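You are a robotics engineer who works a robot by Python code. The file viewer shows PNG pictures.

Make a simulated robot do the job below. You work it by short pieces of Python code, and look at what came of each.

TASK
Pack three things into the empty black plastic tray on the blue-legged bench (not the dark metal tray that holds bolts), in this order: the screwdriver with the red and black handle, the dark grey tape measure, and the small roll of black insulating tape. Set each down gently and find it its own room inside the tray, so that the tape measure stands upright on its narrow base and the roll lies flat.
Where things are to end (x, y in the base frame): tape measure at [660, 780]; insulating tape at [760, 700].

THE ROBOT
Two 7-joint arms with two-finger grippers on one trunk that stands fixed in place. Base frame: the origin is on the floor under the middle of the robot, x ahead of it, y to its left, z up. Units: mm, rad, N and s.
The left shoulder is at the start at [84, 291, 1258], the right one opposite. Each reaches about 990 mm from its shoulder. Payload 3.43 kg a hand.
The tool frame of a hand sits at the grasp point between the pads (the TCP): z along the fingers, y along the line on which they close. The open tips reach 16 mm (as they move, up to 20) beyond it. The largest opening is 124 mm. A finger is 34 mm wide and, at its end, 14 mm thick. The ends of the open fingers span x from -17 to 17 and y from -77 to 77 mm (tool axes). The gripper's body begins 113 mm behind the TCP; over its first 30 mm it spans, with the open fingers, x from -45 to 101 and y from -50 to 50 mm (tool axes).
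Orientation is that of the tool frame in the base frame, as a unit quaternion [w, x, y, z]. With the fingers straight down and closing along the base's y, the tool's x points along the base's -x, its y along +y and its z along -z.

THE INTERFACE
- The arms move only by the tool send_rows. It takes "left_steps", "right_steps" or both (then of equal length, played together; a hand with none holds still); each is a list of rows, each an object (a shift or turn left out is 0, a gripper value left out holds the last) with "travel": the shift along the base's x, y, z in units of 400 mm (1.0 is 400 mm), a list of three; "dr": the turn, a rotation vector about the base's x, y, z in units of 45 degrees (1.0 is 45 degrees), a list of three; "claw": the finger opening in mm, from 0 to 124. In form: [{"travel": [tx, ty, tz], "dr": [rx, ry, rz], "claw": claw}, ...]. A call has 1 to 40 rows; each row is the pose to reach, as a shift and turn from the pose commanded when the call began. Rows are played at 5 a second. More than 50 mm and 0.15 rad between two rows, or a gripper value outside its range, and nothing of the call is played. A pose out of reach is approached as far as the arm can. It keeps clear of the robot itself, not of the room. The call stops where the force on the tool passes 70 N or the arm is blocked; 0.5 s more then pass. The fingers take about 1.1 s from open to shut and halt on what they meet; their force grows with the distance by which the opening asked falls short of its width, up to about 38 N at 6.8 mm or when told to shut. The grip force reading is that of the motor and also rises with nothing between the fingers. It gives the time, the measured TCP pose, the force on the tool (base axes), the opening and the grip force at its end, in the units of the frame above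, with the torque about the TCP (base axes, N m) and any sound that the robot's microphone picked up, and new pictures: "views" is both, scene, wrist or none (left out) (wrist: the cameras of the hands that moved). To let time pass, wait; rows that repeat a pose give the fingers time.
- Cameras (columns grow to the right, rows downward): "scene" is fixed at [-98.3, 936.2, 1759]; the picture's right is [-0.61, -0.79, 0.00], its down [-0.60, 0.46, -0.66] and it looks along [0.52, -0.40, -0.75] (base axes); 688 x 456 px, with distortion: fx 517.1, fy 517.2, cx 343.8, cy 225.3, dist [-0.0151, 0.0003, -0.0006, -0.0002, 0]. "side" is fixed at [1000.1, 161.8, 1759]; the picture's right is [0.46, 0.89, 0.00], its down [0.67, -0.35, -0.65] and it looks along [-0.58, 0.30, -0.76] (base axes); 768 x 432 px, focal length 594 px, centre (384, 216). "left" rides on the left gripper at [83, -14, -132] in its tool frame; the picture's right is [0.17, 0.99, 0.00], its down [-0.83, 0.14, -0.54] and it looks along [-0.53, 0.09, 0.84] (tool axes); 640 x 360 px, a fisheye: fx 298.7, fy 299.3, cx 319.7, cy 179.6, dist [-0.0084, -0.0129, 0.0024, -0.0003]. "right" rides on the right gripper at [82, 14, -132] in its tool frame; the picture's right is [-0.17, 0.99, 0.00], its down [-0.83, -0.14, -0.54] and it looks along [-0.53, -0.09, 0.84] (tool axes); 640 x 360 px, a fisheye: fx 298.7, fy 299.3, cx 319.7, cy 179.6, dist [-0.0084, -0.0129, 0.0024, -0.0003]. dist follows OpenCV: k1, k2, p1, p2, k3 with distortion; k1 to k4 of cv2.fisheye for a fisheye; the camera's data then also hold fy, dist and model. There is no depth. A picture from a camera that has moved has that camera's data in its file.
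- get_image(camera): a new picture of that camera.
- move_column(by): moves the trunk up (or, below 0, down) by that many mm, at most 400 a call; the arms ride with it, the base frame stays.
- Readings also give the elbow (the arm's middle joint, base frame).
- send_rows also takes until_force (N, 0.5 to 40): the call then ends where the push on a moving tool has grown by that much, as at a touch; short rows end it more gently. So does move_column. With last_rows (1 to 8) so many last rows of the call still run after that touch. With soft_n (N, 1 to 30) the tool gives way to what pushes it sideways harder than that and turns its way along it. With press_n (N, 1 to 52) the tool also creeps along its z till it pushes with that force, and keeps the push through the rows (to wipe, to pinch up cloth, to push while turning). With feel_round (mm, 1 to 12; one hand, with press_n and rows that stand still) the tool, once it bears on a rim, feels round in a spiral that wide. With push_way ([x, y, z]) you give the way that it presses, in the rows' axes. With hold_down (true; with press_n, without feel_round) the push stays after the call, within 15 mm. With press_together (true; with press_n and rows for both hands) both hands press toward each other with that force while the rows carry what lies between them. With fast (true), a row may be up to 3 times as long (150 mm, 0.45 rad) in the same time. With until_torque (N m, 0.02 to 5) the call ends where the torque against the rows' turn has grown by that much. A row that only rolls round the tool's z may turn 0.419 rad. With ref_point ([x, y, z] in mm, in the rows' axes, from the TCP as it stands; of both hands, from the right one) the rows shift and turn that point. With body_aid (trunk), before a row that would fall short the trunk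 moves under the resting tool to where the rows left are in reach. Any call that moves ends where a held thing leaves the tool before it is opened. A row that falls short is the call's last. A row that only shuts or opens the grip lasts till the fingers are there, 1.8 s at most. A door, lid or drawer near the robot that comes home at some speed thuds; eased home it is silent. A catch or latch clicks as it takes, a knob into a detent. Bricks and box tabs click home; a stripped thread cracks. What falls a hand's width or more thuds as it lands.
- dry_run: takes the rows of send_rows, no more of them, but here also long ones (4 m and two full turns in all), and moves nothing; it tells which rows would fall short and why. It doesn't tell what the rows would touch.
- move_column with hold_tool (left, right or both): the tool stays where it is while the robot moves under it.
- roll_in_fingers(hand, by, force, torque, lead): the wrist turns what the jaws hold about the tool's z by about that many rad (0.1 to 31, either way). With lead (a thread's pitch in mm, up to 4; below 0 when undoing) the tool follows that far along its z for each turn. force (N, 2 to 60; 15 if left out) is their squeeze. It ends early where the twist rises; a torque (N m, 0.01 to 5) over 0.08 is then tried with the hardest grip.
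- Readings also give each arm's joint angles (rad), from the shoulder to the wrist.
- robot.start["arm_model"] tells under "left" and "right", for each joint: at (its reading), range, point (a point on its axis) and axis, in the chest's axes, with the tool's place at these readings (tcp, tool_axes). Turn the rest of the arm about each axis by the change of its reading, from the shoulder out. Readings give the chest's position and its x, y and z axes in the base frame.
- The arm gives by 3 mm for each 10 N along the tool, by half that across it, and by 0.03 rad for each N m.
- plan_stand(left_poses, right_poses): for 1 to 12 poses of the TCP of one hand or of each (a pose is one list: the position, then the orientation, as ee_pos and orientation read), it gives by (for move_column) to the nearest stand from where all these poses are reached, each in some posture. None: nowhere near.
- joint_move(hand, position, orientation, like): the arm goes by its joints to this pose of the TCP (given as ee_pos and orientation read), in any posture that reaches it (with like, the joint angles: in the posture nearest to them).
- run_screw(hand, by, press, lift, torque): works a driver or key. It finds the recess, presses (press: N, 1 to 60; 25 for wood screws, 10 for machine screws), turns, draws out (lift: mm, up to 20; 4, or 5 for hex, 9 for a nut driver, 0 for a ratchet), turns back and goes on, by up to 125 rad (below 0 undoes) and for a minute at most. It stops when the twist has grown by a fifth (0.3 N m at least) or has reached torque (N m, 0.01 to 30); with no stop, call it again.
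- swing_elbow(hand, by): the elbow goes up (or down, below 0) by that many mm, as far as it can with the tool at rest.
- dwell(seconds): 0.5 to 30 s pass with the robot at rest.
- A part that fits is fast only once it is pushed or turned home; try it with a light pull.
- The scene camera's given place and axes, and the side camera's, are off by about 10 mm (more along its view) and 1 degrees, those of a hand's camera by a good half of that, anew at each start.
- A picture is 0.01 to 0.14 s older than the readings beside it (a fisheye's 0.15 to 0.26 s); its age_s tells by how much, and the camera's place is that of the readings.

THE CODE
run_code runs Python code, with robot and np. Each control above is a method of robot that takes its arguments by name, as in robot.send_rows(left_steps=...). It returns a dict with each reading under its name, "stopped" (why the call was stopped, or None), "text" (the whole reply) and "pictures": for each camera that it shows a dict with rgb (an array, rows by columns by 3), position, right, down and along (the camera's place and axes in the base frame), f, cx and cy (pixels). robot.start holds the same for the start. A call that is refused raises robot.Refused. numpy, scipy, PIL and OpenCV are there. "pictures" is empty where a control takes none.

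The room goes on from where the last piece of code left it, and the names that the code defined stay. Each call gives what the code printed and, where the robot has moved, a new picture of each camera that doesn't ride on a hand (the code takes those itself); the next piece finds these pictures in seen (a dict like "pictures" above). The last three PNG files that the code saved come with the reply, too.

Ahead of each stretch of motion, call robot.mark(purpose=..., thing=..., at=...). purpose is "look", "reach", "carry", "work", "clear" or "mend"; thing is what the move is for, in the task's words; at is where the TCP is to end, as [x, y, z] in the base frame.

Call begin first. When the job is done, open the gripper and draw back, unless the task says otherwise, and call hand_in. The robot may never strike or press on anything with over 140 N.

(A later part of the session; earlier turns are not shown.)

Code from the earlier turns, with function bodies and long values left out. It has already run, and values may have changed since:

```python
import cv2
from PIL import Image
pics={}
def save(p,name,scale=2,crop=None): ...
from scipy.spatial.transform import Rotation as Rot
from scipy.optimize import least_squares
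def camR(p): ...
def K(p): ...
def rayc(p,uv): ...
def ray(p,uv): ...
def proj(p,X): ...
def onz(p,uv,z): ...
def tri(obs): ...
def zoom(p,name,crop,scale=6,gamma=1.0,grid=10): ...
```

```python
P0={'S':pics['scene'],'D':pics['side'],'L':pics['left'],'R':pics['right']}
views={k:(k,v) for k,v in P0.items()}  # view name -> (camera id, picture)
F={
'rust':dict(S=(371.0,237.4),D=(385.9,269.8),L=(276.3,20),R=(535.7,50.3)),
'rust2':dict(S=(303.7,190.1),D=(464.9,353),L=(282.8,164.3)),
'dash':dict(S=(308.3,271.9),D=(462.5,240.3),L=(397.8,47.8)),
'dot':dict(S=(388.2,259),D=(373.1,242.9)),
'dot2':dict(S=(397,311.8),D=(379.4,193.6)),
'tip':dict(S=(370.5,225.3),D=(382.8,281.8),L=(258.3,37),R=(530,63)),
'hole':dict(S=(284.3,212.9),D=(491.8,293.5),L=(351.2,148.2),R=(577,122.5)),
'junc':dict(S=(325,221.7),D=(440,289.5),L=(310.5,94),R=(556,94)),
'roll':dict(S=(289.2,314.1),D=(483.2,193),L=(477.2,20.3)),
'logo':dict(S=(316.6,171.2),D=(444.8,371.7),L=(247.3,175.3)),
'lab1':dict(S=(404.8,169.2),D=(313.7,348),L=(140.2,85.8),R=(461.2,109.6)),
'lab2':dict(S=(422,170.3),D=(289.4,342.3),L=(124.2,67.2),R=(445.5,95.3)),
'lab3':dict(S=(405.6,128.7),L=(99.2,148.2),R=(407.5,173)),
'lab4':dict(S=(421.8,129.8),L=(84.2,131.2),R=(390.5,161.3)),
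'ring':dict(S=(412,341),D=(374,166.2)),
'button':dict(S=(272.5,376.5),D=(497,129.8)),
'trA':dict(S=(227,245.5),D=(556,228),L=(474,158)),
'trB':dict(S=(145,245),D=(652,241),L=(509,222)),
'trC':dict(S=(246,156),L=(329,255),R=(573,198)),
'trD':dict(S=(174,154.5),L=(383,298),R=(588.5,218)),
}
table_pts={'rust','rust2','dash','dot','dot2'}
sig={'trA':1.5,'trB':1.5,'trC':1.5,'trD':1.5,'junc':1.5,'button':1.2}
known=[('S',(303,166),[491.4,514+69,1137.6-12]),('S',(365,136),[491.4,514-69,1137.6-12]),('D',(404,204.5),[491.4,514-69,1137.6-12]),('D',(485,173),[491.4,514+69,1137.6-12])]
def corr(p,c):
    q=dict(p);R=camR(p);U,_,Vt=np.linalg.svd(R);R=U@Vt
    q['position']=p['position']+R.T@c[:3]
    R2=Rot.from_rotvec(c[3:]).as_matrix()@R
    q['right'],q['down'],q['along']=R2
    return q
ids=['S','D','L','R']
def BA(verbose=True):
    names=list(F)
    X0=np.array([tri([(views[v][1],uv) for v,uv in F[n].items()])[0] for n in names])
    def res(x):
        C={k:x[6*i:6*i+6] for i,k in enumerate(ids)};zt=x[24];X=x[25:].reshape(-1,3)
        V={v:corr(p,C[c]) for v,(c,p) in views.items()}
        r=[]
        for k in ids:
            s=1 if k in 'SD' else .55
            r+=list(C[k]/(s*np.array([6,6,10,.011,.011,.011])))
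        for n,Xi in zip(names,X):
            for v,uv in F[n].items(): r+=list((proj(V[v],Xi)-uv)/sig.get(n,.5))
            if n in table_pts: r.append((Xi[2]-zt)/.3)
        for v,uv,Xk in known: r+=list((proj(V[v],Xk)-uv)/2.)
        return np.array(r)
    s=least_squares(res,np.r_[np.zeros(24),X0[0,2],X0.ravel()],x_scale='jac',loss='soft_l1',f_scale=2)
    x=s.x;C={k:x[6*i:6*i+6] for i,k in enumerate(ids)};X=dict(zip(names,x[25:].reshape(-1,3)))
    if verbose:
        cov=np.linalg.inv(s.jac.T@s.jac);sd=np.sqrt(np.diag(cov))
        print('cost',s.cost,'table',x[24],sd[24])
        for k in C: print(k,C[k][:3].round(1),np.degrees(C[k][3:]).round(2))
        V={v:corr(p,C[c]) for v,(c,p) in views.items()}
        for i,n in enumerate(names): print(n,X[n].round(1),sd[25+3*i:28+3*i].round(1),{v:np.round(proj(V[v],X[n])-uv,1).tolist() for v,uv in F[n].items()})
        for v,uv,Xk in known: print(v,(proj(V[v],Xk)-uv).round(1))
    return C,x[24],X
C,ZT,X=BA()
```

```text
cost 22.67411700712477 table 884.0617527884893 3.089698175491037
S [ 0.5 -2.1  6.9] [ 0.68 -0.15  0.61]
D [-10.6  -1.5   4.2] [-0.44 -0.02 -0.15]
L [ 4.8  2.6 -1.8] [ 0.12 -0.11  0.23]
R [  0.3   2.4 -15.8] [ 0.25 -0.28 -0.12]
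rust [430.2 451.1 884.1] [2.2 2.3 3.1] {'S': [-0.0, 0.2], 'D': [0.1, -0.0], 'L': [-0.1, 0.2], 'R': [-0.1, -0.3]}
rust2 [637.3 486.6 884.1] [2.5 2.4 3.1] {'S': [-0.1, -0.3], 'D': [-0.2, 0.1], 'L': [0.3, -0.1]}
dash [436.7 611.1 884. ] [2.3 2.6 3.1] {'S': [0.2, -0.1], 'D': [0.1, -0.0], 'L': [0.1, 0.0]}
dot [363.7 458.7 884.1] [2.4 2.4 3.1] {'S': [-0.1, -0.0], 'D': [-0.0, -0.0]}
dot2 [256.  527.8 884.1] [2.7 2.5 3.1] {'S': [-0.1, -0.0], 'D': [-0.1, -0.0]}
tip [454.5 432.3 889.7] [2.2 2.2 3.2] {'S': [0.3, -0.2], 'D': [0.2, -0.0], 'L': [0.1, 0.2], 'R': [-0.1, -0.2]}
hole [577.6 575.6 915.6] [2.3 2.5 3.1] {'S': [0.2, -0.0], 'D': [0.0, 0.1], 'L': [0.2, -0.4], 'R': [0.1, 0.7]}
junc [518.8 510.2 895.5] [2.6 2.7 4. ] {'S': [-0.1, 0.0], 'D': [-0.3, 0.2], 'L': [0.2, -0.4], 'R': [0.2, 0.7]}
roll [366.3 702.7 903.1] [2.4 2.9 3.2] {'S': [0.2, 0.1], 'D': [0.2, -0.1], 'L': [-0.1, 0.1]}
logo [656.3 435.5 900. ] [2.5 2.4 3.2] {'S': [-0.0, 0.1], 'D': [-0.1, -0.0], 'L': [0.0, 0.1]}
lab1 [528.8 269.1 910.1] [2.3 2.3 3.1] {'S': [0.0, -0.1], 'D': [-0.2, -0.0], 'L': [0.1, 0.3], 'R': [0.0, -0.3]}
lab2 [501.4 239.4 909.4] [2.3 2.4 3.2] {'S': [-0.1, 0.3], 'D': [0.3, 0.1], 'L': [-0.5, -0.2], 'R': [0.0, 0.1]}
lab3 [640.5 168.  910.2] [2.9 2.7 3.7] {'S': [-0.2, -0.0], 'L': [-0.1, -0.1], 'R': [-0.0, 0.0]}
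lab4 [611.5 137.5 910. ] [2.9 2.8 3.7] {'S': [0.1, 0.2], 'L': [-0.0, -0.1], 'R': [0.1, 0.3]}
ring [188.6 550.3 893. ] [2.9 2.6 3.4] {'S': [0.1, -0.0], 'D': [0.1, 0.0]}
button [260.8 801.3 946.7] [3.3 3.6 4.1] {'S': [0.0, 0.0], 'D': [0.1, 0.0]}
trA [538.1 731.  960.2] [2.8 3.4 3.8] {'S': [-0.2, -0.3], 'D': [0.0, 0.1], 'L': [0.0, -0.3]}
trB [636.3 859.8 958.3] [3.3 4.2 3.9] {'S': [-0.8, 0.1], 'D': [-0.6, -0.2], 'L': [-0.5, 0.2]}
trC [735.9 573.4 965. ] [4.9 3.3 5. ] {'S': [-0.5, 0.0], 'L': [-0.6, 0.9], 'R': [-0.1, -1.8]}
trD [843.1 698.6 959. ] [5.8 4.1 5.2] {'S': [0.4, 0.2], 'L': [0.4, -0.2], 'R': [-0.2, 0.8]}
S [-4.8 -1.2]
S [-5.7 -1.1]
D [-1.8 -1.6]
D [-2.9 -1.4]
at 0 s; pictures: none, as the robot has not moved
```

```python
def Q(q): return Rot.from_quat([q[1],q[2],q[3],q[0]])
def ov(p,name,crop,polys,scale=6,gamma=.7):
    im=p['rgb'][crop[1]:crop[3],crop[0]:crop[2]]
    im=(255*(im/255.)**gamma).astype(np.uint8)
    im=cv2.resize(np.ascontiguousarray(im),None,fx=scale,fy=scale,interpolation=cv2.INTER_CUBIC)
    for pl in polys:
        col=(255,0,0)
        if isinstance(pl,tuple): pl,col=pl
        uv=np.atleast_2d(proj(p,pl));uv=((uv-crop[:2]+.5)*scale).round().astype(np.int32)
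        if len(uv)==1: cv2.circle(im,tuple(map(int,uv[0])),3,col,1)
        else: cv2.polylines(im,[uv],True,col,1,cv2.LINE_AA)
    if name: Image.fromarray(im).save(name)
    return im
def tips(pos,q,op=124,z=16):
    R=Q(q);out=[]
    for s in (1,-1):
        out.append(np.array(pos)+R.apply([[-17,s*op/2,z],[17,s*op/2,z],[17,s*(op/2+14),z],[-17,s*(op/2+14),z]]))
    return out
st=robot.start
pl=tips(st['left_ee_pos'],st['left_orientation'])+tips(st['right_ee_pos'],st['right_orientation'])
V={v:corr(p,C[c]) for v,(c,p) in views.items()}
ov(V['S'],'a.png',(280,0,600,190),pl,4)
ov(V['D'],'b.png',(0,80,520,300),pl,3)
ov(V['L'],'c.png',(0,0,640,360),pl,2)
```

```text
at 0 s; pictures: a.png, b.png, c.png
```

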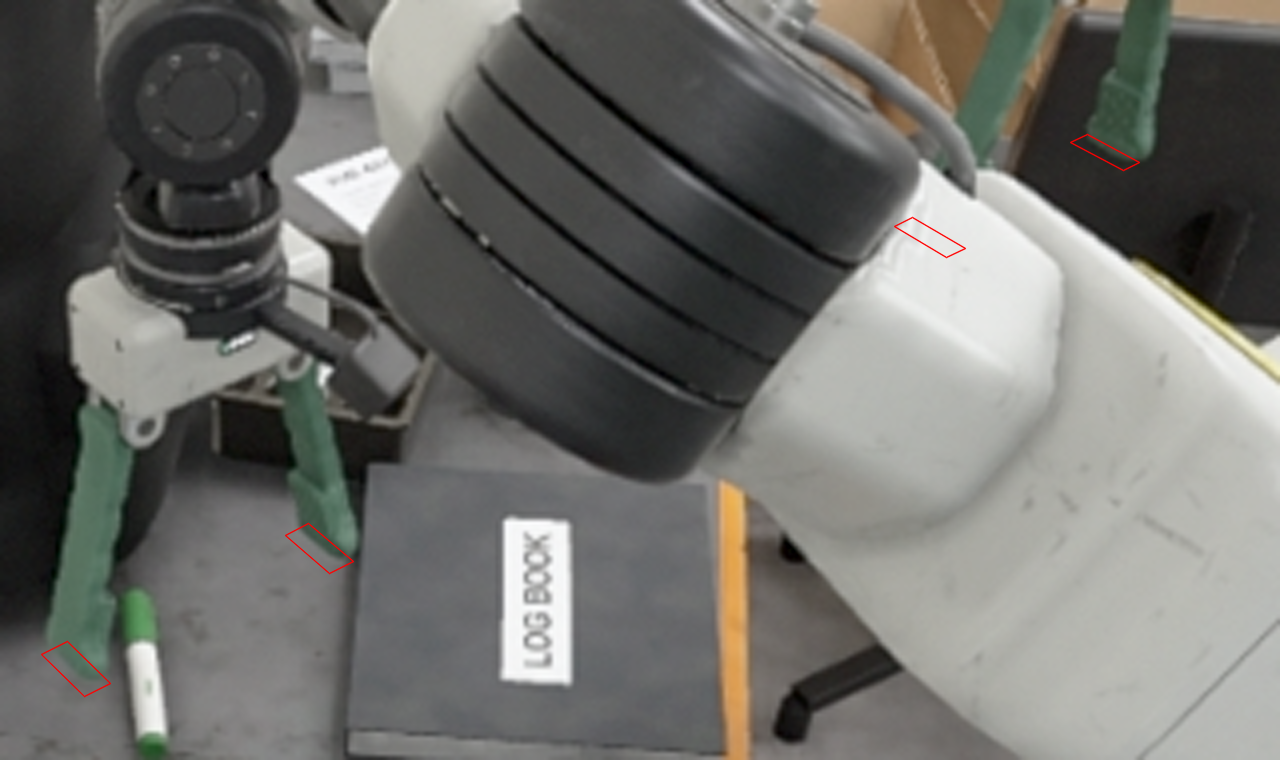

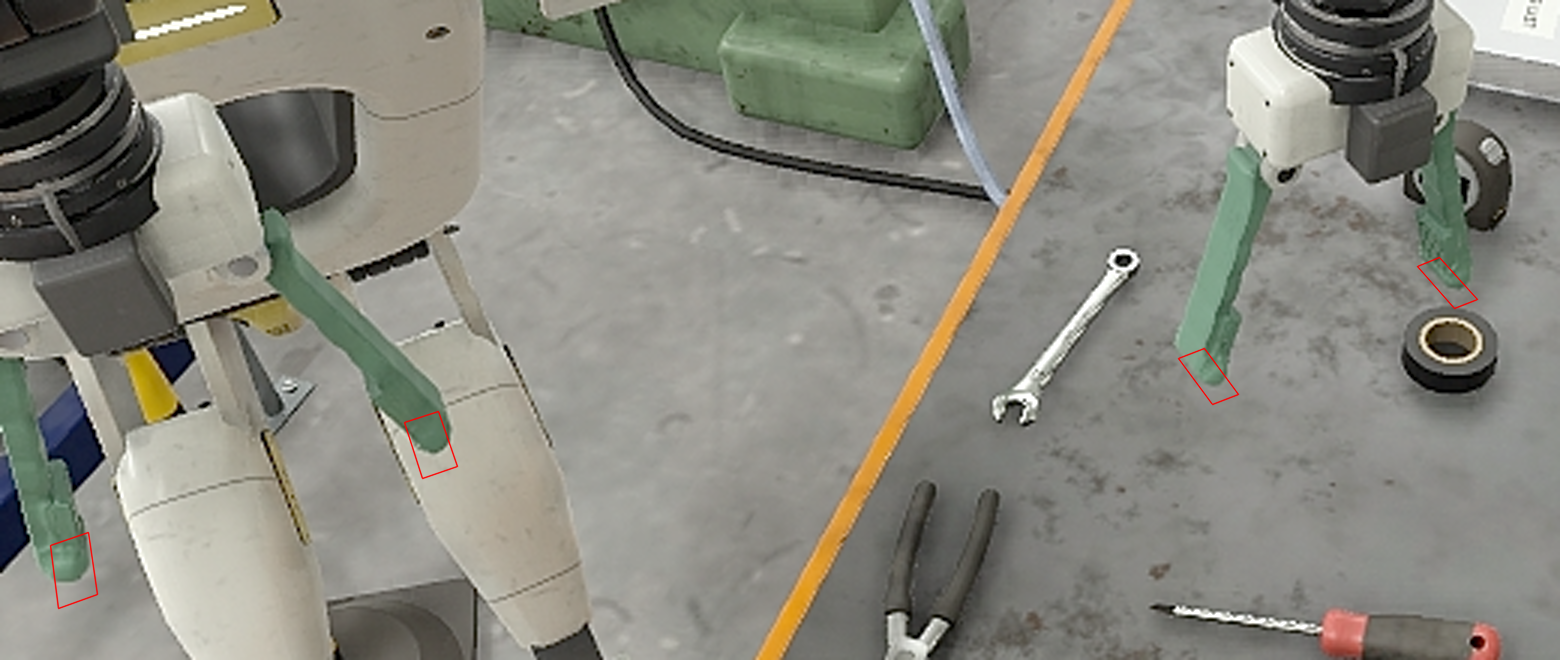

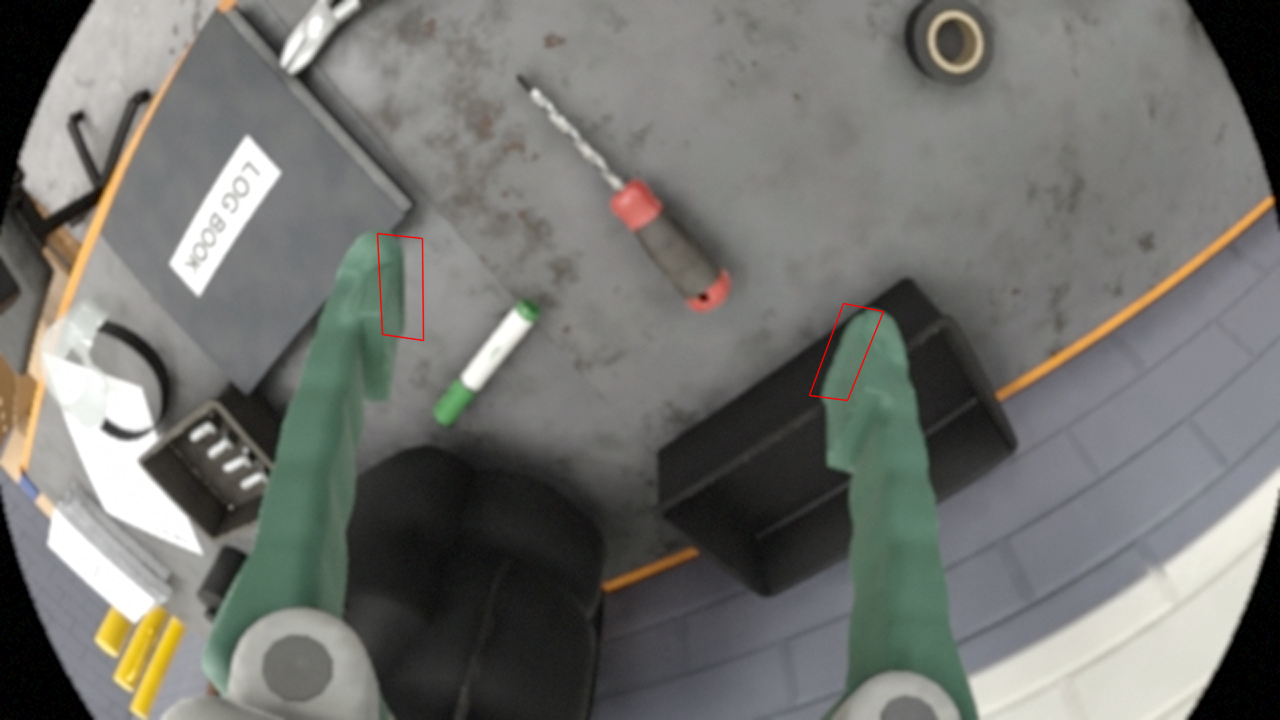

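```python
zoom(pics['left'],'a.png',(80,100,520,360),3,0.7)
zoom(pics['right'],'b.png',(120,100,560,360),3,0.7)
zoom(pics['side'],'c.png',(0,150,200,300),6,0.7)
```

```text
at 0 s; pictures: a.png, b.png, c.png
```

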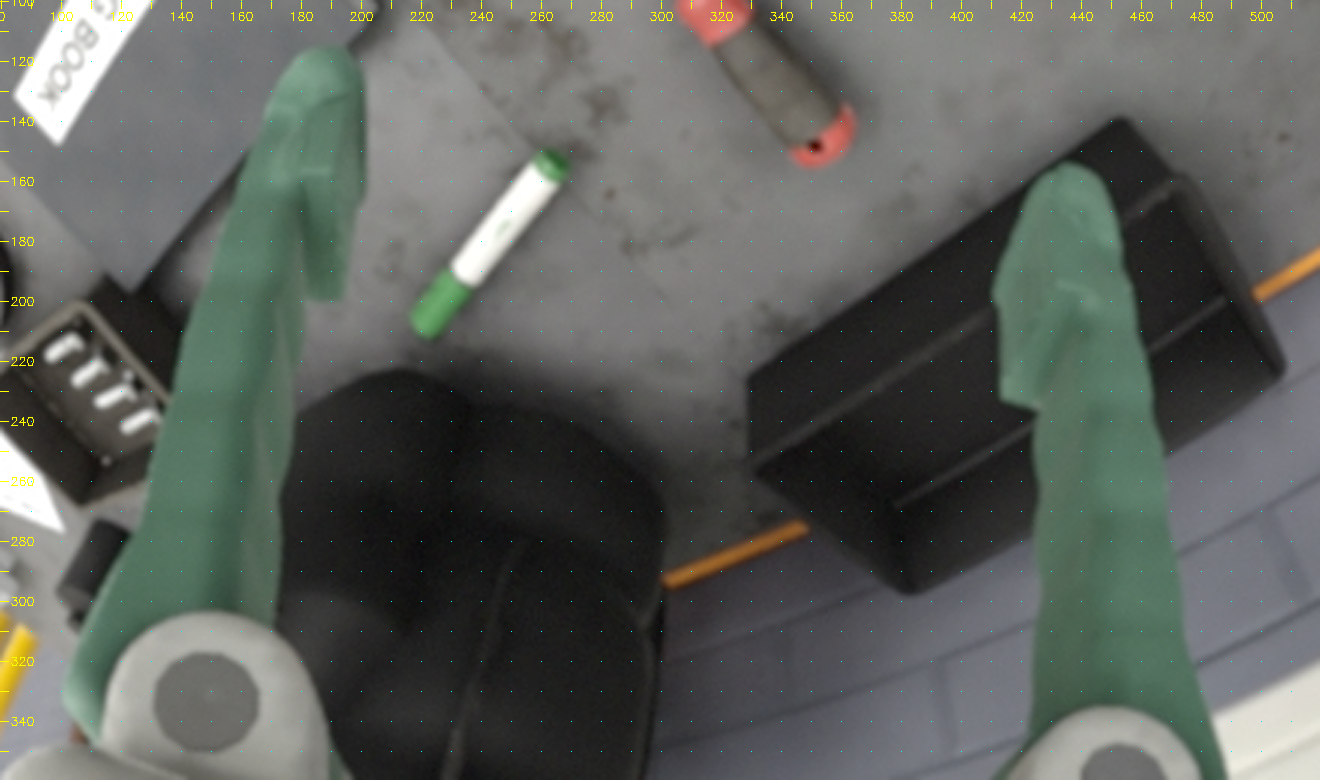

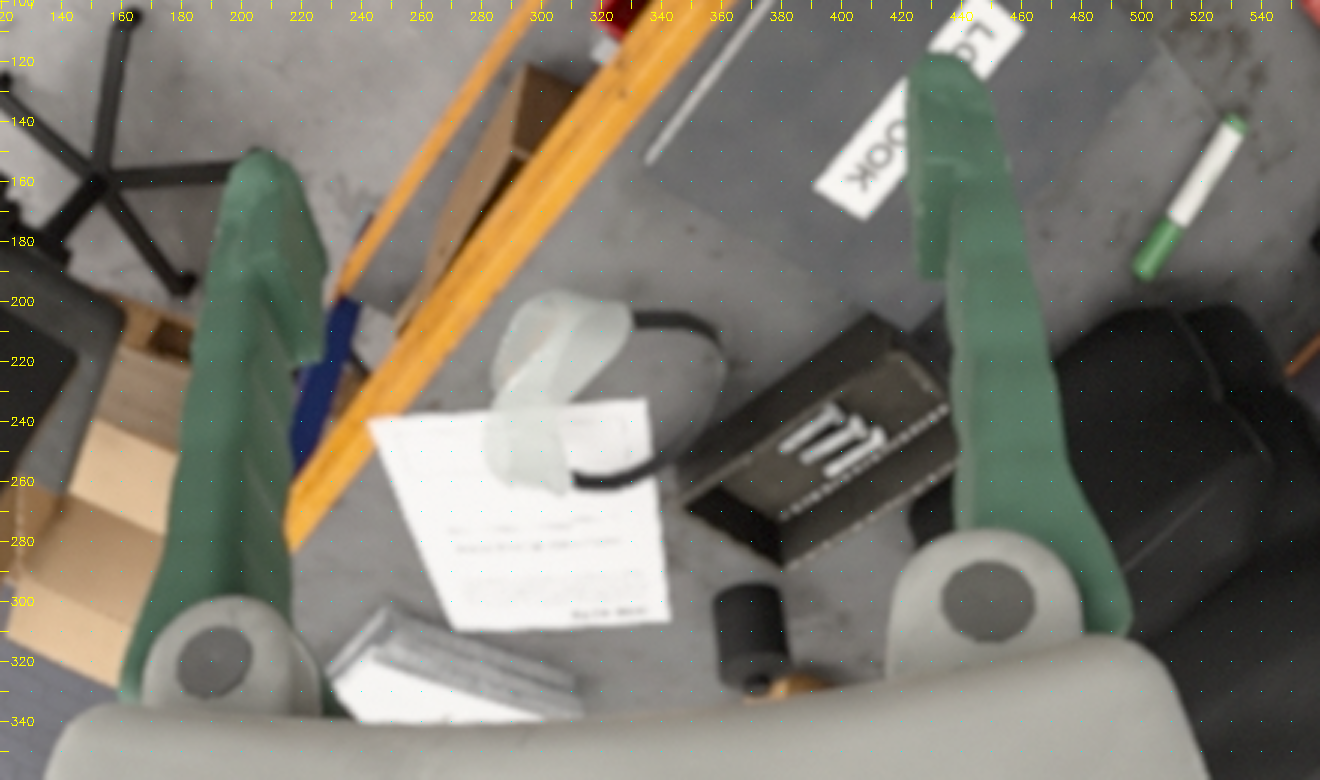

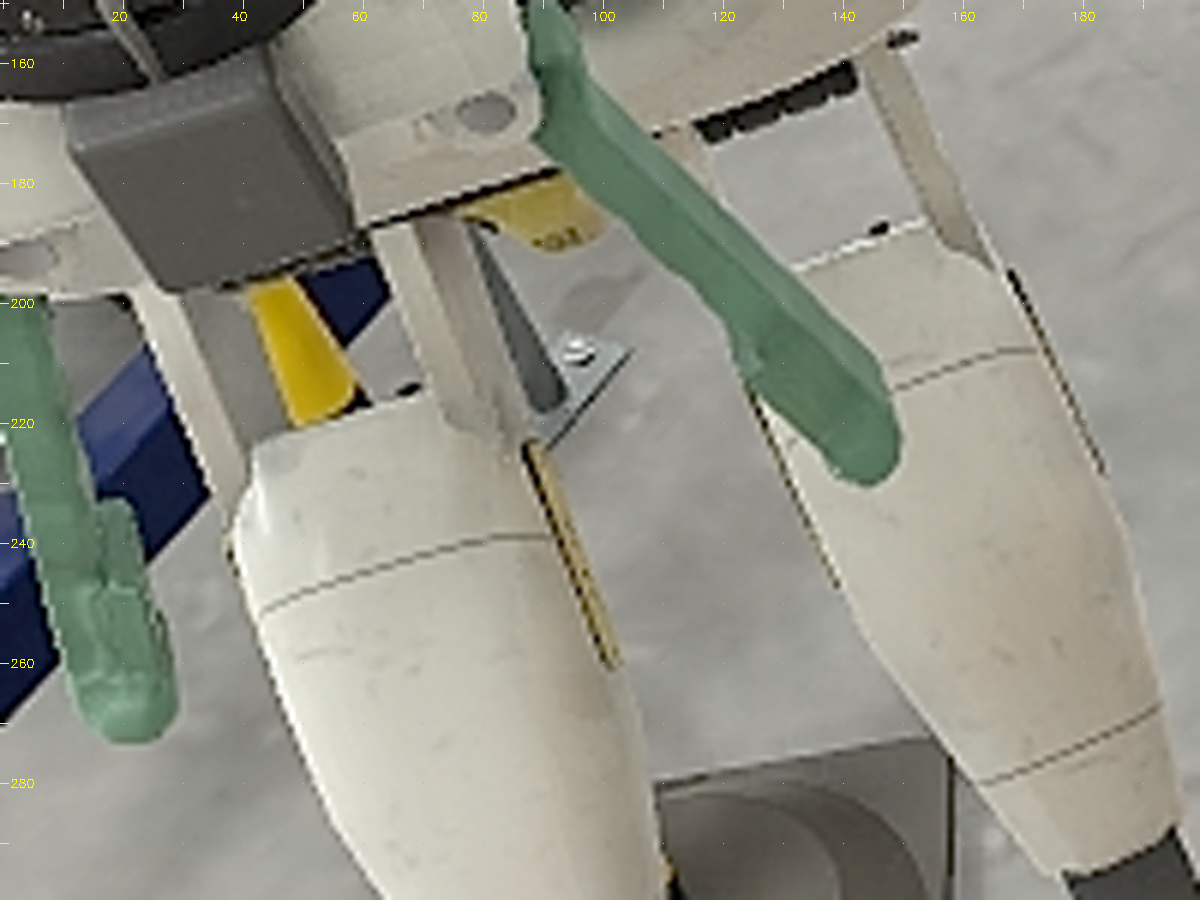

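```python
def toolR(yaw,tilt=0,roll=0):
    # yaw: direction (deg) of the tool's -x in the base; tilt: fingers lean toward that direction
    R0=Rot.from_matrix(np.diag([-1.,1,-1]))
    return Rot.from_euler('z',yaw,degrees=True)*Rot.from_euler('x',roll,degrees=True)*Rot.from_euler('y',-tilt,degrees=True)*R0
def quat(R):
    q=R.as_quat();return [q[3],q[0],q[1],q[2]]
print(toolR(51,15).as_matrix().round(2))
for name,p,yaw in [('sd pick',[550,547,903],50),('sd place',[700,660,906],-38.5),('sd place2',[625,715,906],141.5),('tm pick',[240,785,925],20),('tm place',[660,780,928],51.5),('tm place2',[660,780,928],-38.5),('roll pick',[366,703,905],51),('roll place',[760,700,908],51.5)]:
    for t in (0,10,20):
        try:
            r=robot.plan_stand(left_poses=[list(p)+quat(toolR(yaw,t))])
            print(name,t,r['text'])
        except Exception as e: print(name,t,e)
```

```text
[[-0.61 -0.78  0.16]
 [-0.75  0.63  0.2 ]
 [-0.26  0.   -0.97]]
sd pick 0 by: 0.0
sd pick 10 by: 0.0
sd pick 20 by: 0.0
sd place 0 by: -200.0
sd place 10 by: -200.0
sd place 20 by: -200.0
sd place2 0 by: -200.0
sd place2 10 by: -200.0
sd place2 20 by: -200.0
tm pick 0 by: 0.0
tm pick 10 by: 0.0
tm pick 20 by: 0.0
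tm place 0 by: None
tm place 10 by: -200.0
tm place 20 by: -200.0
tm place2 0 by: None
tm place2 10 by: None
tm place2 20 by: None
roll pick 0 by: 0.0
roll pick 10 by: 0.0
roll pick 20 by: 0.0
roll place 0 by: None
roll place 10 by: None
roll place 20 by: -200.0
at 0 s; pictures: scene, side
```

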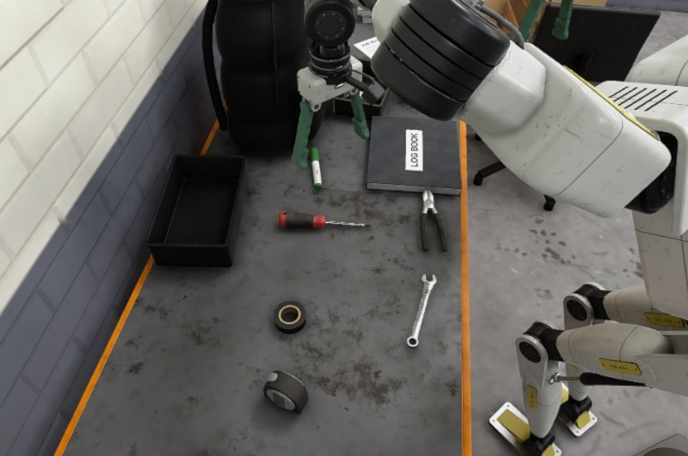

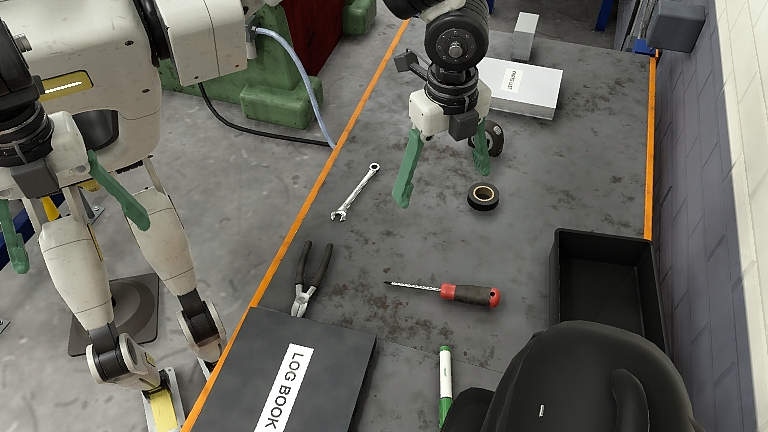

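```python
def ps(poses):
    r=robot.plan_stand(left_poses=[list(map(float,p))+quat(R) for p,R in poses]);return r.get('by')
for name,p,yaws in [('tm place',[660,780,928],(51.5,40)),('tm above',[660,780,1020],(51.5,)),('roll place',[760,700,910],(51.5,35)),('roll above',[745,685,1000],(51.5,))]:
    for yaw in yaws:
        print(name,yaw,[(t,ps([(p,toolR(yaw,t))])) for t in (6,9,12,15,18,21,25,30)])
r=robot.dry_run(left_steps=[{'travel':list((np.array([760,700,910])-st['left_ee_pos'])/400),'dr':list((toolR(51.5,20)*Q(st['left_orientation']).inv()).as_rotvec()/(np.pi/4))}])
print(r['text'])
```

```text
tm place 51.5 [(6, None), (9, -200.0), (12, -200.0), (15, -200.0), (18, -200.0), (21, -200.0), (25, -200.0), (30, -200.0)]
tm place 40 [(6, None), (9, -200.0), (12, -200.0), (15, -200.0), (18, -200.0), (21, -200.0), (25, -200.0), (30, -200.0)]
tm above 51.5 [(6, None), (9, None), (12, -100.0), (15, 0.0), (18, -100.0), (21, -100.0), (25, -100.0), (30, -100.0)]
roll place 51.5 [(6, None), (9, None), (12, None), (15, -200.0), (18, -200.0), (21, -200.0), (25, -200.0), (30, -300.0)]
roll place 35 [(6, None), (9, None), (12, None), (15, -200.0), (18, -200.0), (21, -200.0), (25, -200.0), (30, -200.0)]
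roll above 51.5 [(6, None), (9, None), (12, None), (15, -100.0), (18, -100.0), (21, -100.0), (25, -100.0), (30, -100.0)]
left hand would fall short: row 1 (row 1: joint 2 at its end (1 is at the shoulder); short by 21.0 mm and 0.052 rad; another posture of the arm reaches the last pose; with body_aid the robot looks for a place from which the rows are in reach)
at 0 s; pictures: scene, side
```

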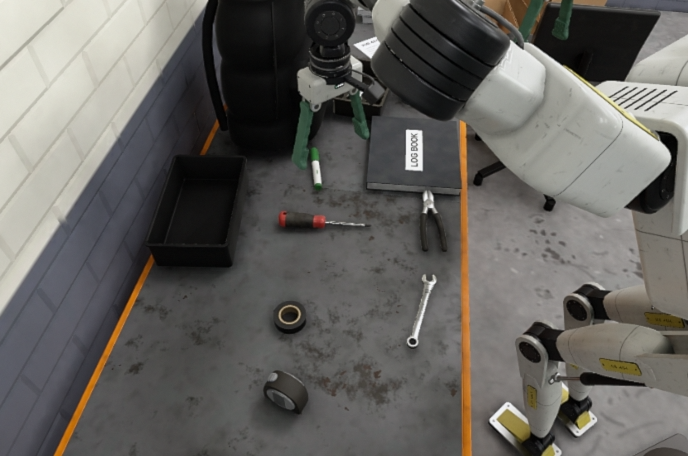

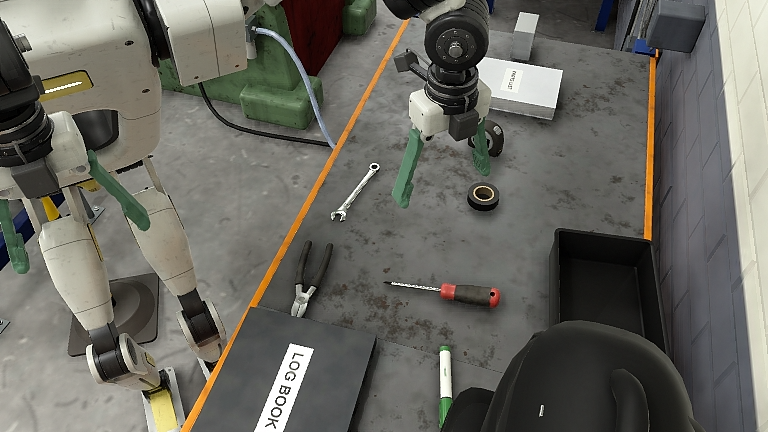

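```python
LP=(np.array(st['left_ee_pos']),Q(st['left_orientation']));RP=(np.array(st['right_ee_pos']),Q(st['right_orientation']))
# tool-frame symmetric features: (view, uv, pose, feature index, sx, sy, sigma)
TF=[('S',(303,165.5),LP,0,1,1,1.),('S',(365,135),LP,0,1,-1,1.),('D',(404,203.5),LP,0,-1,-1,1.),('D',(485,171.5),LP,0,-1,1,1.),
('D',(143.5,224.5),RP,0,-1,1,1.5),('D',(20.5,266.5),RP,0,-1,-1,1.5),('S',(565,36.5),RP,0,1,-1,1.),
('L',(186,128),LP,0,1,-1,3.),('L',(437,166.5),LP,0,1,1,3.),('R',(206,162),RP,0,1,-1,3.),('R',(436,130),RP,0,1,1,3.),
('L',(148.5,333.5),LP,1,1,-1,1.),('L',(456,363),LP,1,1,1,3.),('R',(191,320),RP,1,1,-1,1.),('R',(449,300),RP,1,1,1,1.)]
def BA(verbose=True,extra=None):
    names=list(F)
    X0=np.array([tri([(views[v][1],uv) for v,uv in F[n].items()])[0] for n in names])
    def res(x):
        C={k:x[6*i:6*i+6] for i,k in enumerate(ids)};zt=x[24];G=x[25:31].reshape(2,3);X=x[31:].reshape(-1,3)
        V={v:corr(p,C[c]) for v,(c,p) in views.items()}
        r=[]
        for k in ids:
            s=1 if k in 'SD' else .6
            r+=list(C[k]/(s*np.array([7,7,13,.011,.011,.011])))
        r+=list((G[0]-[15,70,8])/[2,1.5,3]);r+=list((G[1]-[20,35,-105])/20)
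        for n,Xi in zip(names,X):
            for v,uv in F[n].items(): r+=list((proj(V[v],Xi)-uv)/(sig.get(n,.5)*(1 if v in 'SDLR' else 2)))
            if n in table_pts: r.append((Xi[2]-zt)/.3)
        for v,uv,ps_,i,sx,sy,sg in TF: r+=list((proj(V[v],ps_[0]+ps_[1].apply(G[i]*[sx,sy,1]))-uv)/sg)
        if extra: r+=extra(C,zt,dict(zip(names,X)))
        return np.array(r)
    s=least_squares(res,np.r_[np.zeros(24),X0[0,2],15,70,8,20,35,-105,X0.ravel()],x_scale='jac',loss='soft_l1',f_scale=3)
    x=s.x;C={k:x[6*i:6*i+6] for i,k in enumerate(ids)};X=dict(zip(names,x[31:].reshape(-1,3)));G=x[25:31].reshape(2,3)
    if verbose:
        cov=np.linalg.inv(s.jac.T@s.jac);sd=np.sqrt(np.diag(cov))
        print('cost',s.cost,'table',x[24],sd[24],'G',G.round(1))
        for k in C: print(k,C[k][:3].round(1),np.degrees(C[k][3:]).round(2))
        V={v:corr(p,C[c]) for v,(c,p) in views.items()}
        for i,n in enumerate(names): print(n,X[n].round(1),sd[31+3*i:34+3*i].round(1),{v:np.round(proj(V[v],X[n])-uv,1).tolist() for v,uv in F[n].items()})
        print([(v,(proj(V[v],ps_[0]+ps_[1].apply(G[i]*[sx,sy,1]))-uv).round(1).tolist()) for v,uv,ps_,i,sx,sy,sg in TF])
    return C,x[24],X
C,ZT,X=BA()
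V={v:corr(p,C[c]) for v,(c,p) in views.items()}
# dado line
def edgepts(p,a,b,n=25,w=6,sign=1,ch=None):
    from scipy.ndimage import map_coordinates,gaussian_filter1d
    g=p['rgb'].astype(float);g=g.mean(2) if ch is None else g@np.array(ch)
    a=np.array(a,float);b=np.array(b,float);d=(b-a)/np.linalg.norm(b-a);nn=np.array([-d[1],d[0]]);out=[]
    ts=np.arange(-w,w+.01,.1)
    for s in np.linspace(0,1,n):
        c=a+s*(b-a);pr=sum(map_coordinates(g,[c[1]+k*d[1]+ts*nn[1],c[0]+k*d[0]+ts*nn[0]],order=1,mode='nearest') for k in(-1,0,1))
        gr=gaussian_filter1d(pr,7,order=1);i=np.argmax(np.abs(gr) if sign==0 else sign*gr);out.append(c+ts[i]*nn)
    return np.array(out)
def fitline(obs,x0):
    rs=[(V[v]['position'],ray(V[v],uv)) for v,pts in obs for uv in pts]
    def res(x):
        n=np.array([np.cos(x[0]),np.sin(x[0]),0]);u=np.array([n[1],-n[0],0]);P=n*x[1]+[0,0,x[2]]
        out=[]
        for o,d in rs:
            m=np.cross(u,P-o);out.append(400*d@m/np.linalg.norm(m))
        return out
    s=least_squares(res,x0,loss='soft_l1');return np.degrees(s.x[0]),s.x[1:],np.median(np.abs(s.fun))
print('dado',fitline([('S',edgepts(V['S'],(5,308),(200,8),sign=0,w=10)),('D',edgepts(V['D'],(714,10),(765,300),sign=0,w=10)),('L',edgepts(V['L'],(482,319),(622,240),sign=0,w=10))],[.9,1100,1100]))
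```

```text
cost 15.730704763945958 table 875.0909754215221 2.9379053224676954 G [[  13.4   70.     9. ]
 [  19.6   36.1 -104.8]]
S [2.9 2.3 6.1] [0.66 0.11 0.82]
D [-2.6  5.   0.8] [-0.41  0.31 -0.03]
L [6.4 0.9 5. ] [ 0.21 -0.11  0.54]
R [ -0.1   4.2 -13.5] [ 0.28 -0.03  0.15]
rust [433.3 451.8 875.1] [1.2 1.  2.9] {'S': [-0.1, 0.3], 'D': [0.1, -0.0], 'L': [-0.1, 0.1], 'R': [-0.2, -0.2]}
rust2 [641.9 488.5 875.1] [1.3 1.2 2.9] {'S': [-0.1, -0.3], 'D': [-0.3, 0.1], 'L': [0.3, -0.0]}
dash [439.2 612.8 875.1] [1.4 1.3 2.9] {'S': [0.2, -0.2], 'D': [0.1, -0.1], 'L': [0.1, 0.0]}
dot [366.2 458.9 875.1] [1.5 1.3 2.9] {'S': [-0.1, 0.0], 'D': [-0.1, -0.0]}
dot2 [257.3 527.9 875.1] [1.8 1.4 3. ] {'S': [-0.1, 0.0], 'D': [-0.1, -0.0]}
tip [457.8 432.9 880.9] [1.2 1.  3. ] {'S': [0.2, -0.1], 'D': [0.2, -0.1], 'L': [0.0, 0.1], 'R': [-0.2, -0.1]}
hole [581.3 577.9 906.7] [1.2 1.2 3. ] {'S': [0.1, 0.0], 'D': [-0.0, 0.1], 'L': [0.1, -0.3], 'R': [0.1, 0.5]}
junc [522.3 511.6 886.5] [1.8 1.7 4. ] {'S': [-0.1, 0.1], 'D': [-0.3, 0.1], 'L': [0.1, -0.4], 'R': [0.2, 0.7]}
roll [367.9 704.6 894. ] [1.6 1.5 3.1] {'S': [0.1, 0.0], 'D': [0.1, -0.0], 'L': [-0.0, 0.0]}
logo [661.3 437.1 891.1] [1.2 1.1 3. ] {'S': [-0.1, 0.2], 'D': [-0.2, -0.0], 'L': [0.0, 0.2]}
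lab1 [533.5 268.9 901.5] [1.1 0.9 3. ] {'S': [0.0, -0.1], 'D': [-0.2, 0.0], 'L': [0.1, 0.3], 'R': [0.1, -0.3]}
lab2 [506.  238.7 900.7] [1.2 0.9 3. ] {'S': [-0.1, 0.3], 'D': [0.3, 0.1], 'L': [-0.5, -0.2], 'R': [0.1, 0.2]}
lab3 [647.4 166.7 901. ] [1.6 1.2 3.3] {'S': [-0.1, -0.1], 'L': [0.0, -0.0], 'R': [-0.0, -0.1]}
lab4 [618.3 135.7 900.8] [1.6 1.1 3.3] {'S': [0.2, 0.1], 'L': [0.1, -0.1], 'R': [0.1, 0.2]}
ring [189.2 550.2 884.1] [1.9 1.5 3.3] {'S': [0.0, -0.0], 'D': [0.0, 0.0]}
button [260.9 803.4 937.7] [2.5 2.3 4.1] {'S': [-0.1, -0.0], 'D': [-0.1, -0.0]}
trA [540.7 734.1 951.4] [2.  2.4 3.8] {'S': [-0.3, -0.2], 'D': [-0.1, 0.0], 'L': [0.0, -0.2]}
trB [639.1 864.4 949.1] [2.4 2.8 3.9] {'S': [-0.7, 0.3], 'D': [-0.6, -0.3], 'L': [-0.5, 0.3]}
trC [741.4 576.5 956.3] [4.3 2.3 5. ] {'S': [-0.7, 0.1], 'L': [-0.7, 1.0], 'R': [-0.0, -2.0]}
trD [849.2 703.2 949.8] [5.1 3.1 5.2] {'S': [0.3, 0.3], 'L': [0.2, -0.1], 'R': [0.0, 0.7]}
[('S', [0.3, 0.1]), ('S', [0.6, -0.0]), ('D', [-0.0, -0.4]), ('D', [0.8, -0.2]), ('D', [-0.5, 0.2]), ('D', [0.5, 0.7]), ('S', [-0.6, -0.8]), ('L', [-0.2, -0.6]), ('L', [-0.6, 0.3]), ('R', [1.2, 0.2]), ('R', [-0.2, -1.6]), ('L', [-0.0, 0.1]), ('L', [-0.0, -2.3]), ('R', [-0.1, 0.5]), ('R', [-0.1, -0.3])]
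dado (np.float64(45.75212063089085), array([1187.75243721, 1030.14288982]), np.float64(1.1913495102186857))
at 0 s; pictures: none, as the robot has not moved
```

```python
org=[1,0,-1]
def ridge(p,a,b,n=20,w=10):
    from scipy.ndimage import map_coordinates
    g=p['rgb'].astype(float)@np.array([1,0,-1.]);a=np.array(a,float);b=np.array(b,float);d=(b-a)/np.linalg.norm(b-a);nn=np.array([-d[1],d[0]]);out=[];ts=np.arange(-w,w,.1)
    for s in np.linspace(0,1,n):
        c=a+s*(b-a);pr=np.clip(map_coordinates(g,[c[1]+ts*nn[1],c[0]+ts*nn[0]],order=1)-40,0,None)
        if pr.sum()>0: out.append(c+nn*(pr@ts)/pr.sum())
    return np.array(out)
be=[('S',ridge(V['S'],(60,450),(148,265))),('S',ridge(V['S'],(204,150),(216,126),5)),('D',ridge(V['D'],(653,65),(648,235))),('L',ridge(V['L'],(305,292),(345,277),6)),('L',ridge(V['L'],(502,196),(630,105)))]
print('back edge',fitline(be,[.9,1100,880]))
fe=[('S',ridge(V['S'],(463,200),(466,450))),('D',ridge(V['D'],(404,24),(256,300)))]
print('front edge',fitline(fe,[.9,500,880]))
for v,pts in be+fe: print(v,onz(V[v],pts[0],ZT).round(),onz(V[v],pts[-1],ZT).round())
da=[('S',edgepts(V['S'],(5,308),(200,8),sign=0,w=10)),('D',edgepts(V['D'],(714,10),(765,300),sign=0,w=10)),('L',edgepts(V['L'],(490,335),(612,250),sign=0,w=14)),('R',edgepts(V['R'],(587,283),(632,240),sign=0,w=10))]
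print('dado',fitline(da,[.9,1100,1100]))
ims=[]
for v,pts in da:
    im=V[v]['rgb'].copy()
    for q in pts: cv2.circle(im,(int(round(q[0])),int(round(q[1]))),2,(255,0,0),-1)
    ims.append(cv2.resize(im,(700,420)))
Image.fromarray(np.vstack([np.hstack(ims[:2]),np.hstack(ims[2:])])).save('a.png')
def top(p,z,box,res=1.,gamma=.6,grid=50):
    xs=np.arange(box[0],box[1],res);ys=np.arange(box[3],box[2],-res)
    XX,YY=np.meshgrid(xs,ys);c=(np.c_[XX.ravel(),YY.ravel(),np.full(XX.size,z)]-p['position'])@camR(p).T
    if p.get('model')=='fisheye': uv=proj(p,np.c_[XX.ravel(),YY.ravel(),np.full(XX.size,z)])
    else:
        x=c[:,0]/c[:,2];y=c[:,1]/c[:,2];k=p.get('dist',np.zeros(5));r2=x*x+y*y;g=1+k[0]*r2+k[1]*r2*r2
        uv=np.c_[p['cx']+p['f']*(x*g+2*k[2]*x*y+k[3]*(r2+2*x*x)),p['cy']+p.get('fy',p['f'])*(y*g+k[2]*(r2+2*y*y)+2*k[3]*x*y)]
    uv=uv.reshape(*XX.shape,2).astype(np.float32)
    im=cv2.remap((255*(p['rgb']/255.)**gamma).astype(np.uint8),uv[...,0],uv[...,1],cv2.INTER_CUBIC)
    for x in range(-(-box[0]//grid)*grid,box[1],grid):
        cv2.putText(im,str(x),(int((x-box[0])/res)-10,12),0,.35,(255,255,0),1)
        for y in range(-(-box[2]//grid)*grid,box[3],grid): cv2.circle(im,(int((x-box[0])/res),int((box[3]-y)/res)),1,(0,255,255),-1)
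    for y in range(-(-box[2]//grid)*grid,box[3],grid): cv2.putText(im,str(y),(2,int((box[3]-y)/res)+4),0,.35,(255,255,0),1)
    return im
Image.fromarray(top(V['S'],ZT,(0,1100,100,1100))).save('b.png')
```

```text
back edge (np.float64(45.00188881217381), array([1077.49959104,  875.48926572]), np.float64(0.12874635700978773))
front edge (np.float64(45.1700930369632), array([421.94508898, 866.65939054]), np.float64(0.025162963292662023))
S [ 386. 1139.  875.] [652. 872. 875.]
S [910. 613. 875.] [978. 544. 875.]
D [ 179. 1342.  875.] [592. 933. 875.]
L [956. 569. 875.] [884. 641. 875.]
L [634. 890. 875.] [ 347. 1177.  875.]
S [393. 207. 875.] [ -9. 606. 875.]
D [-281.  880.  875.] [384. 218. 875.]
dado (np.float64(45.11735136111532), array([1143.92601616, 1085.97695193]), np.float64(0.3086536613837483))
at 0 s; pictures: a.png, b.png
```

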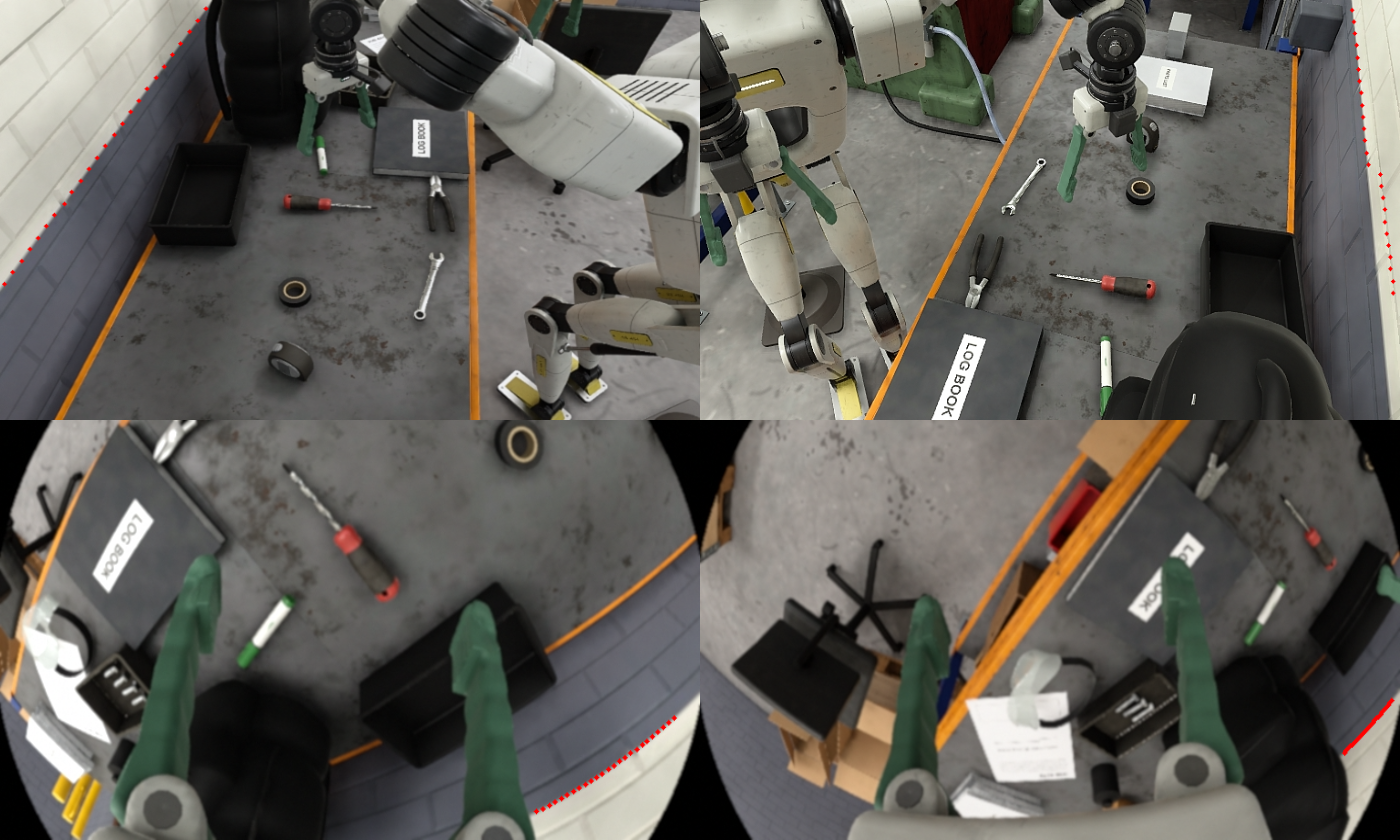

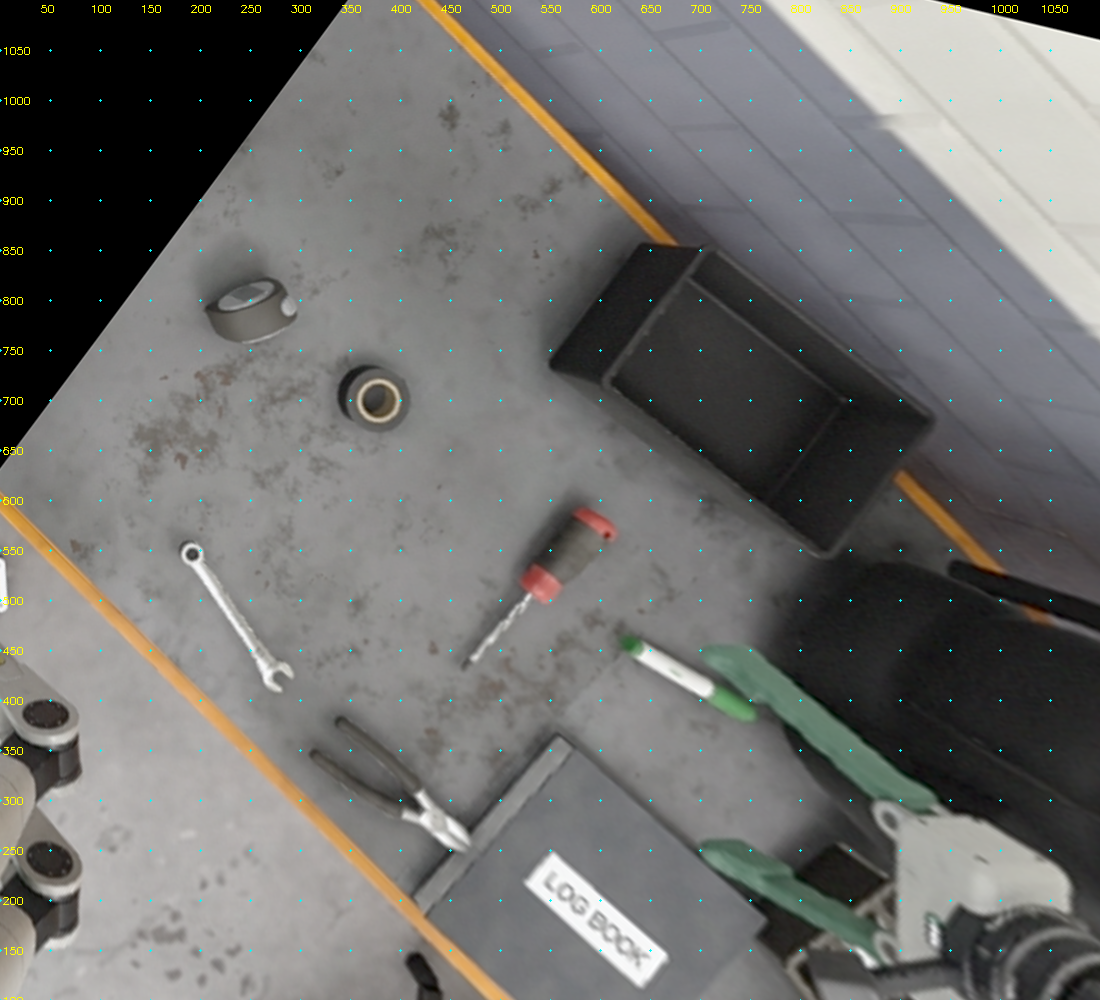

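```python
cmd=[np.array(st['left_ee_pos'],float),Q(st['left_orientation'])]
def row(p,R,claw=None):
    d={'travel':((np.array(p,float)-cmd[0])/400).tolist(),'dr':((R*cmd[1].inv()).as_rotvec()/(np.pi/4)).tolist()}
    if claw is not None: d['claw']=float(claw)
    return d
def dry(poses):
    try: return robot.dry_run(left_steps=[row(p[0],p[1]) for p in poses])['text']
    except robot.Refused as e: return 'REFUSED '+str(e)
A=[([553,549,990],toolR(50)),([553,549,895],toolR(50)),([553,549,1000],toolR(50)),([697,660,1000],toolR(-38.5)),([697,660,898],toolR(-38.5))]
B=[([553,549,990],toolR(-130)),([553,549,895],toolR(-130)),([553,549,1000],toolR(-130)),([634,714,1000],toolR(-38.5)),([634,714,898],toolR(-38.5))]
print('A',dry(A));print('B',dry(B))
for t in (12,16,20,25):
    T=[([400,700,1050],toolR(-90,-t/2)),([240,795,1020],toolR(-160,-t)),([240,795,915],toolR(-160,-t)),([240,795,1020],toolR(-160,-t)),([660,780,1010],toolR(-128.5,-t)),([660,780,918],toolR(-128.5,-t))]
    print('T',t,dry(T))
    T=[([400,700,1050],toolR(-90,-t/2)),([368,705,1020],toolR(-128.5,-t)),([368,705,898],toolR(-128.5,-t)),([368,705,1020],toolR(-128.5,-t)),([760,700,1000],toolR(-128.5,-t)),([760,700,900],toolR(-128.5,-t))]
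    print('R',t,dry(T))
```

```text
A left hand would fall short: row 4, 5 (row 4: joint 2 at its end (1 is at the shoulder); short by 31.0 mm and 0.262 rad; another posture of the arm reaches the last pose; with body_aid the robot looks for a place from which the rows are in reach)
B every row is in reach
T 12 every row is in reach
R 12 left hand would fall short: row 5, 6 (row 5: joint 2 at its end (1 is at the shoulder); short by 48.0 mm and 0.0 rad; the last pose is in reach with the trunk moved by -50.0 mm; with body_aid the robot looks for a place from which the rows are in reach)
T 16 every row is in reach
R 16 left hand would fall short: row 5, 6 (row 5: joint 2 at its end (1 is at the shoulder); short by 32.0 mm and 0.0 rad; another posture of the arm reaches the last pose; with body_aid the robot looks for a place from which the rows are in reach)
T 20 every row is in reach
R 20 left hand would fall short: row 5, 6 (row 5: joint 2 at its end (1 is at the shoulder); short by 16.0 mm and 0.0 rad; another posture of the arm reaches the last pose; with body_aid the robot looks for a place from which the rows are in reach)
T 25 every row is in reach
R 25 every row is in reach
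at 0 s; pictures: scene, side
```

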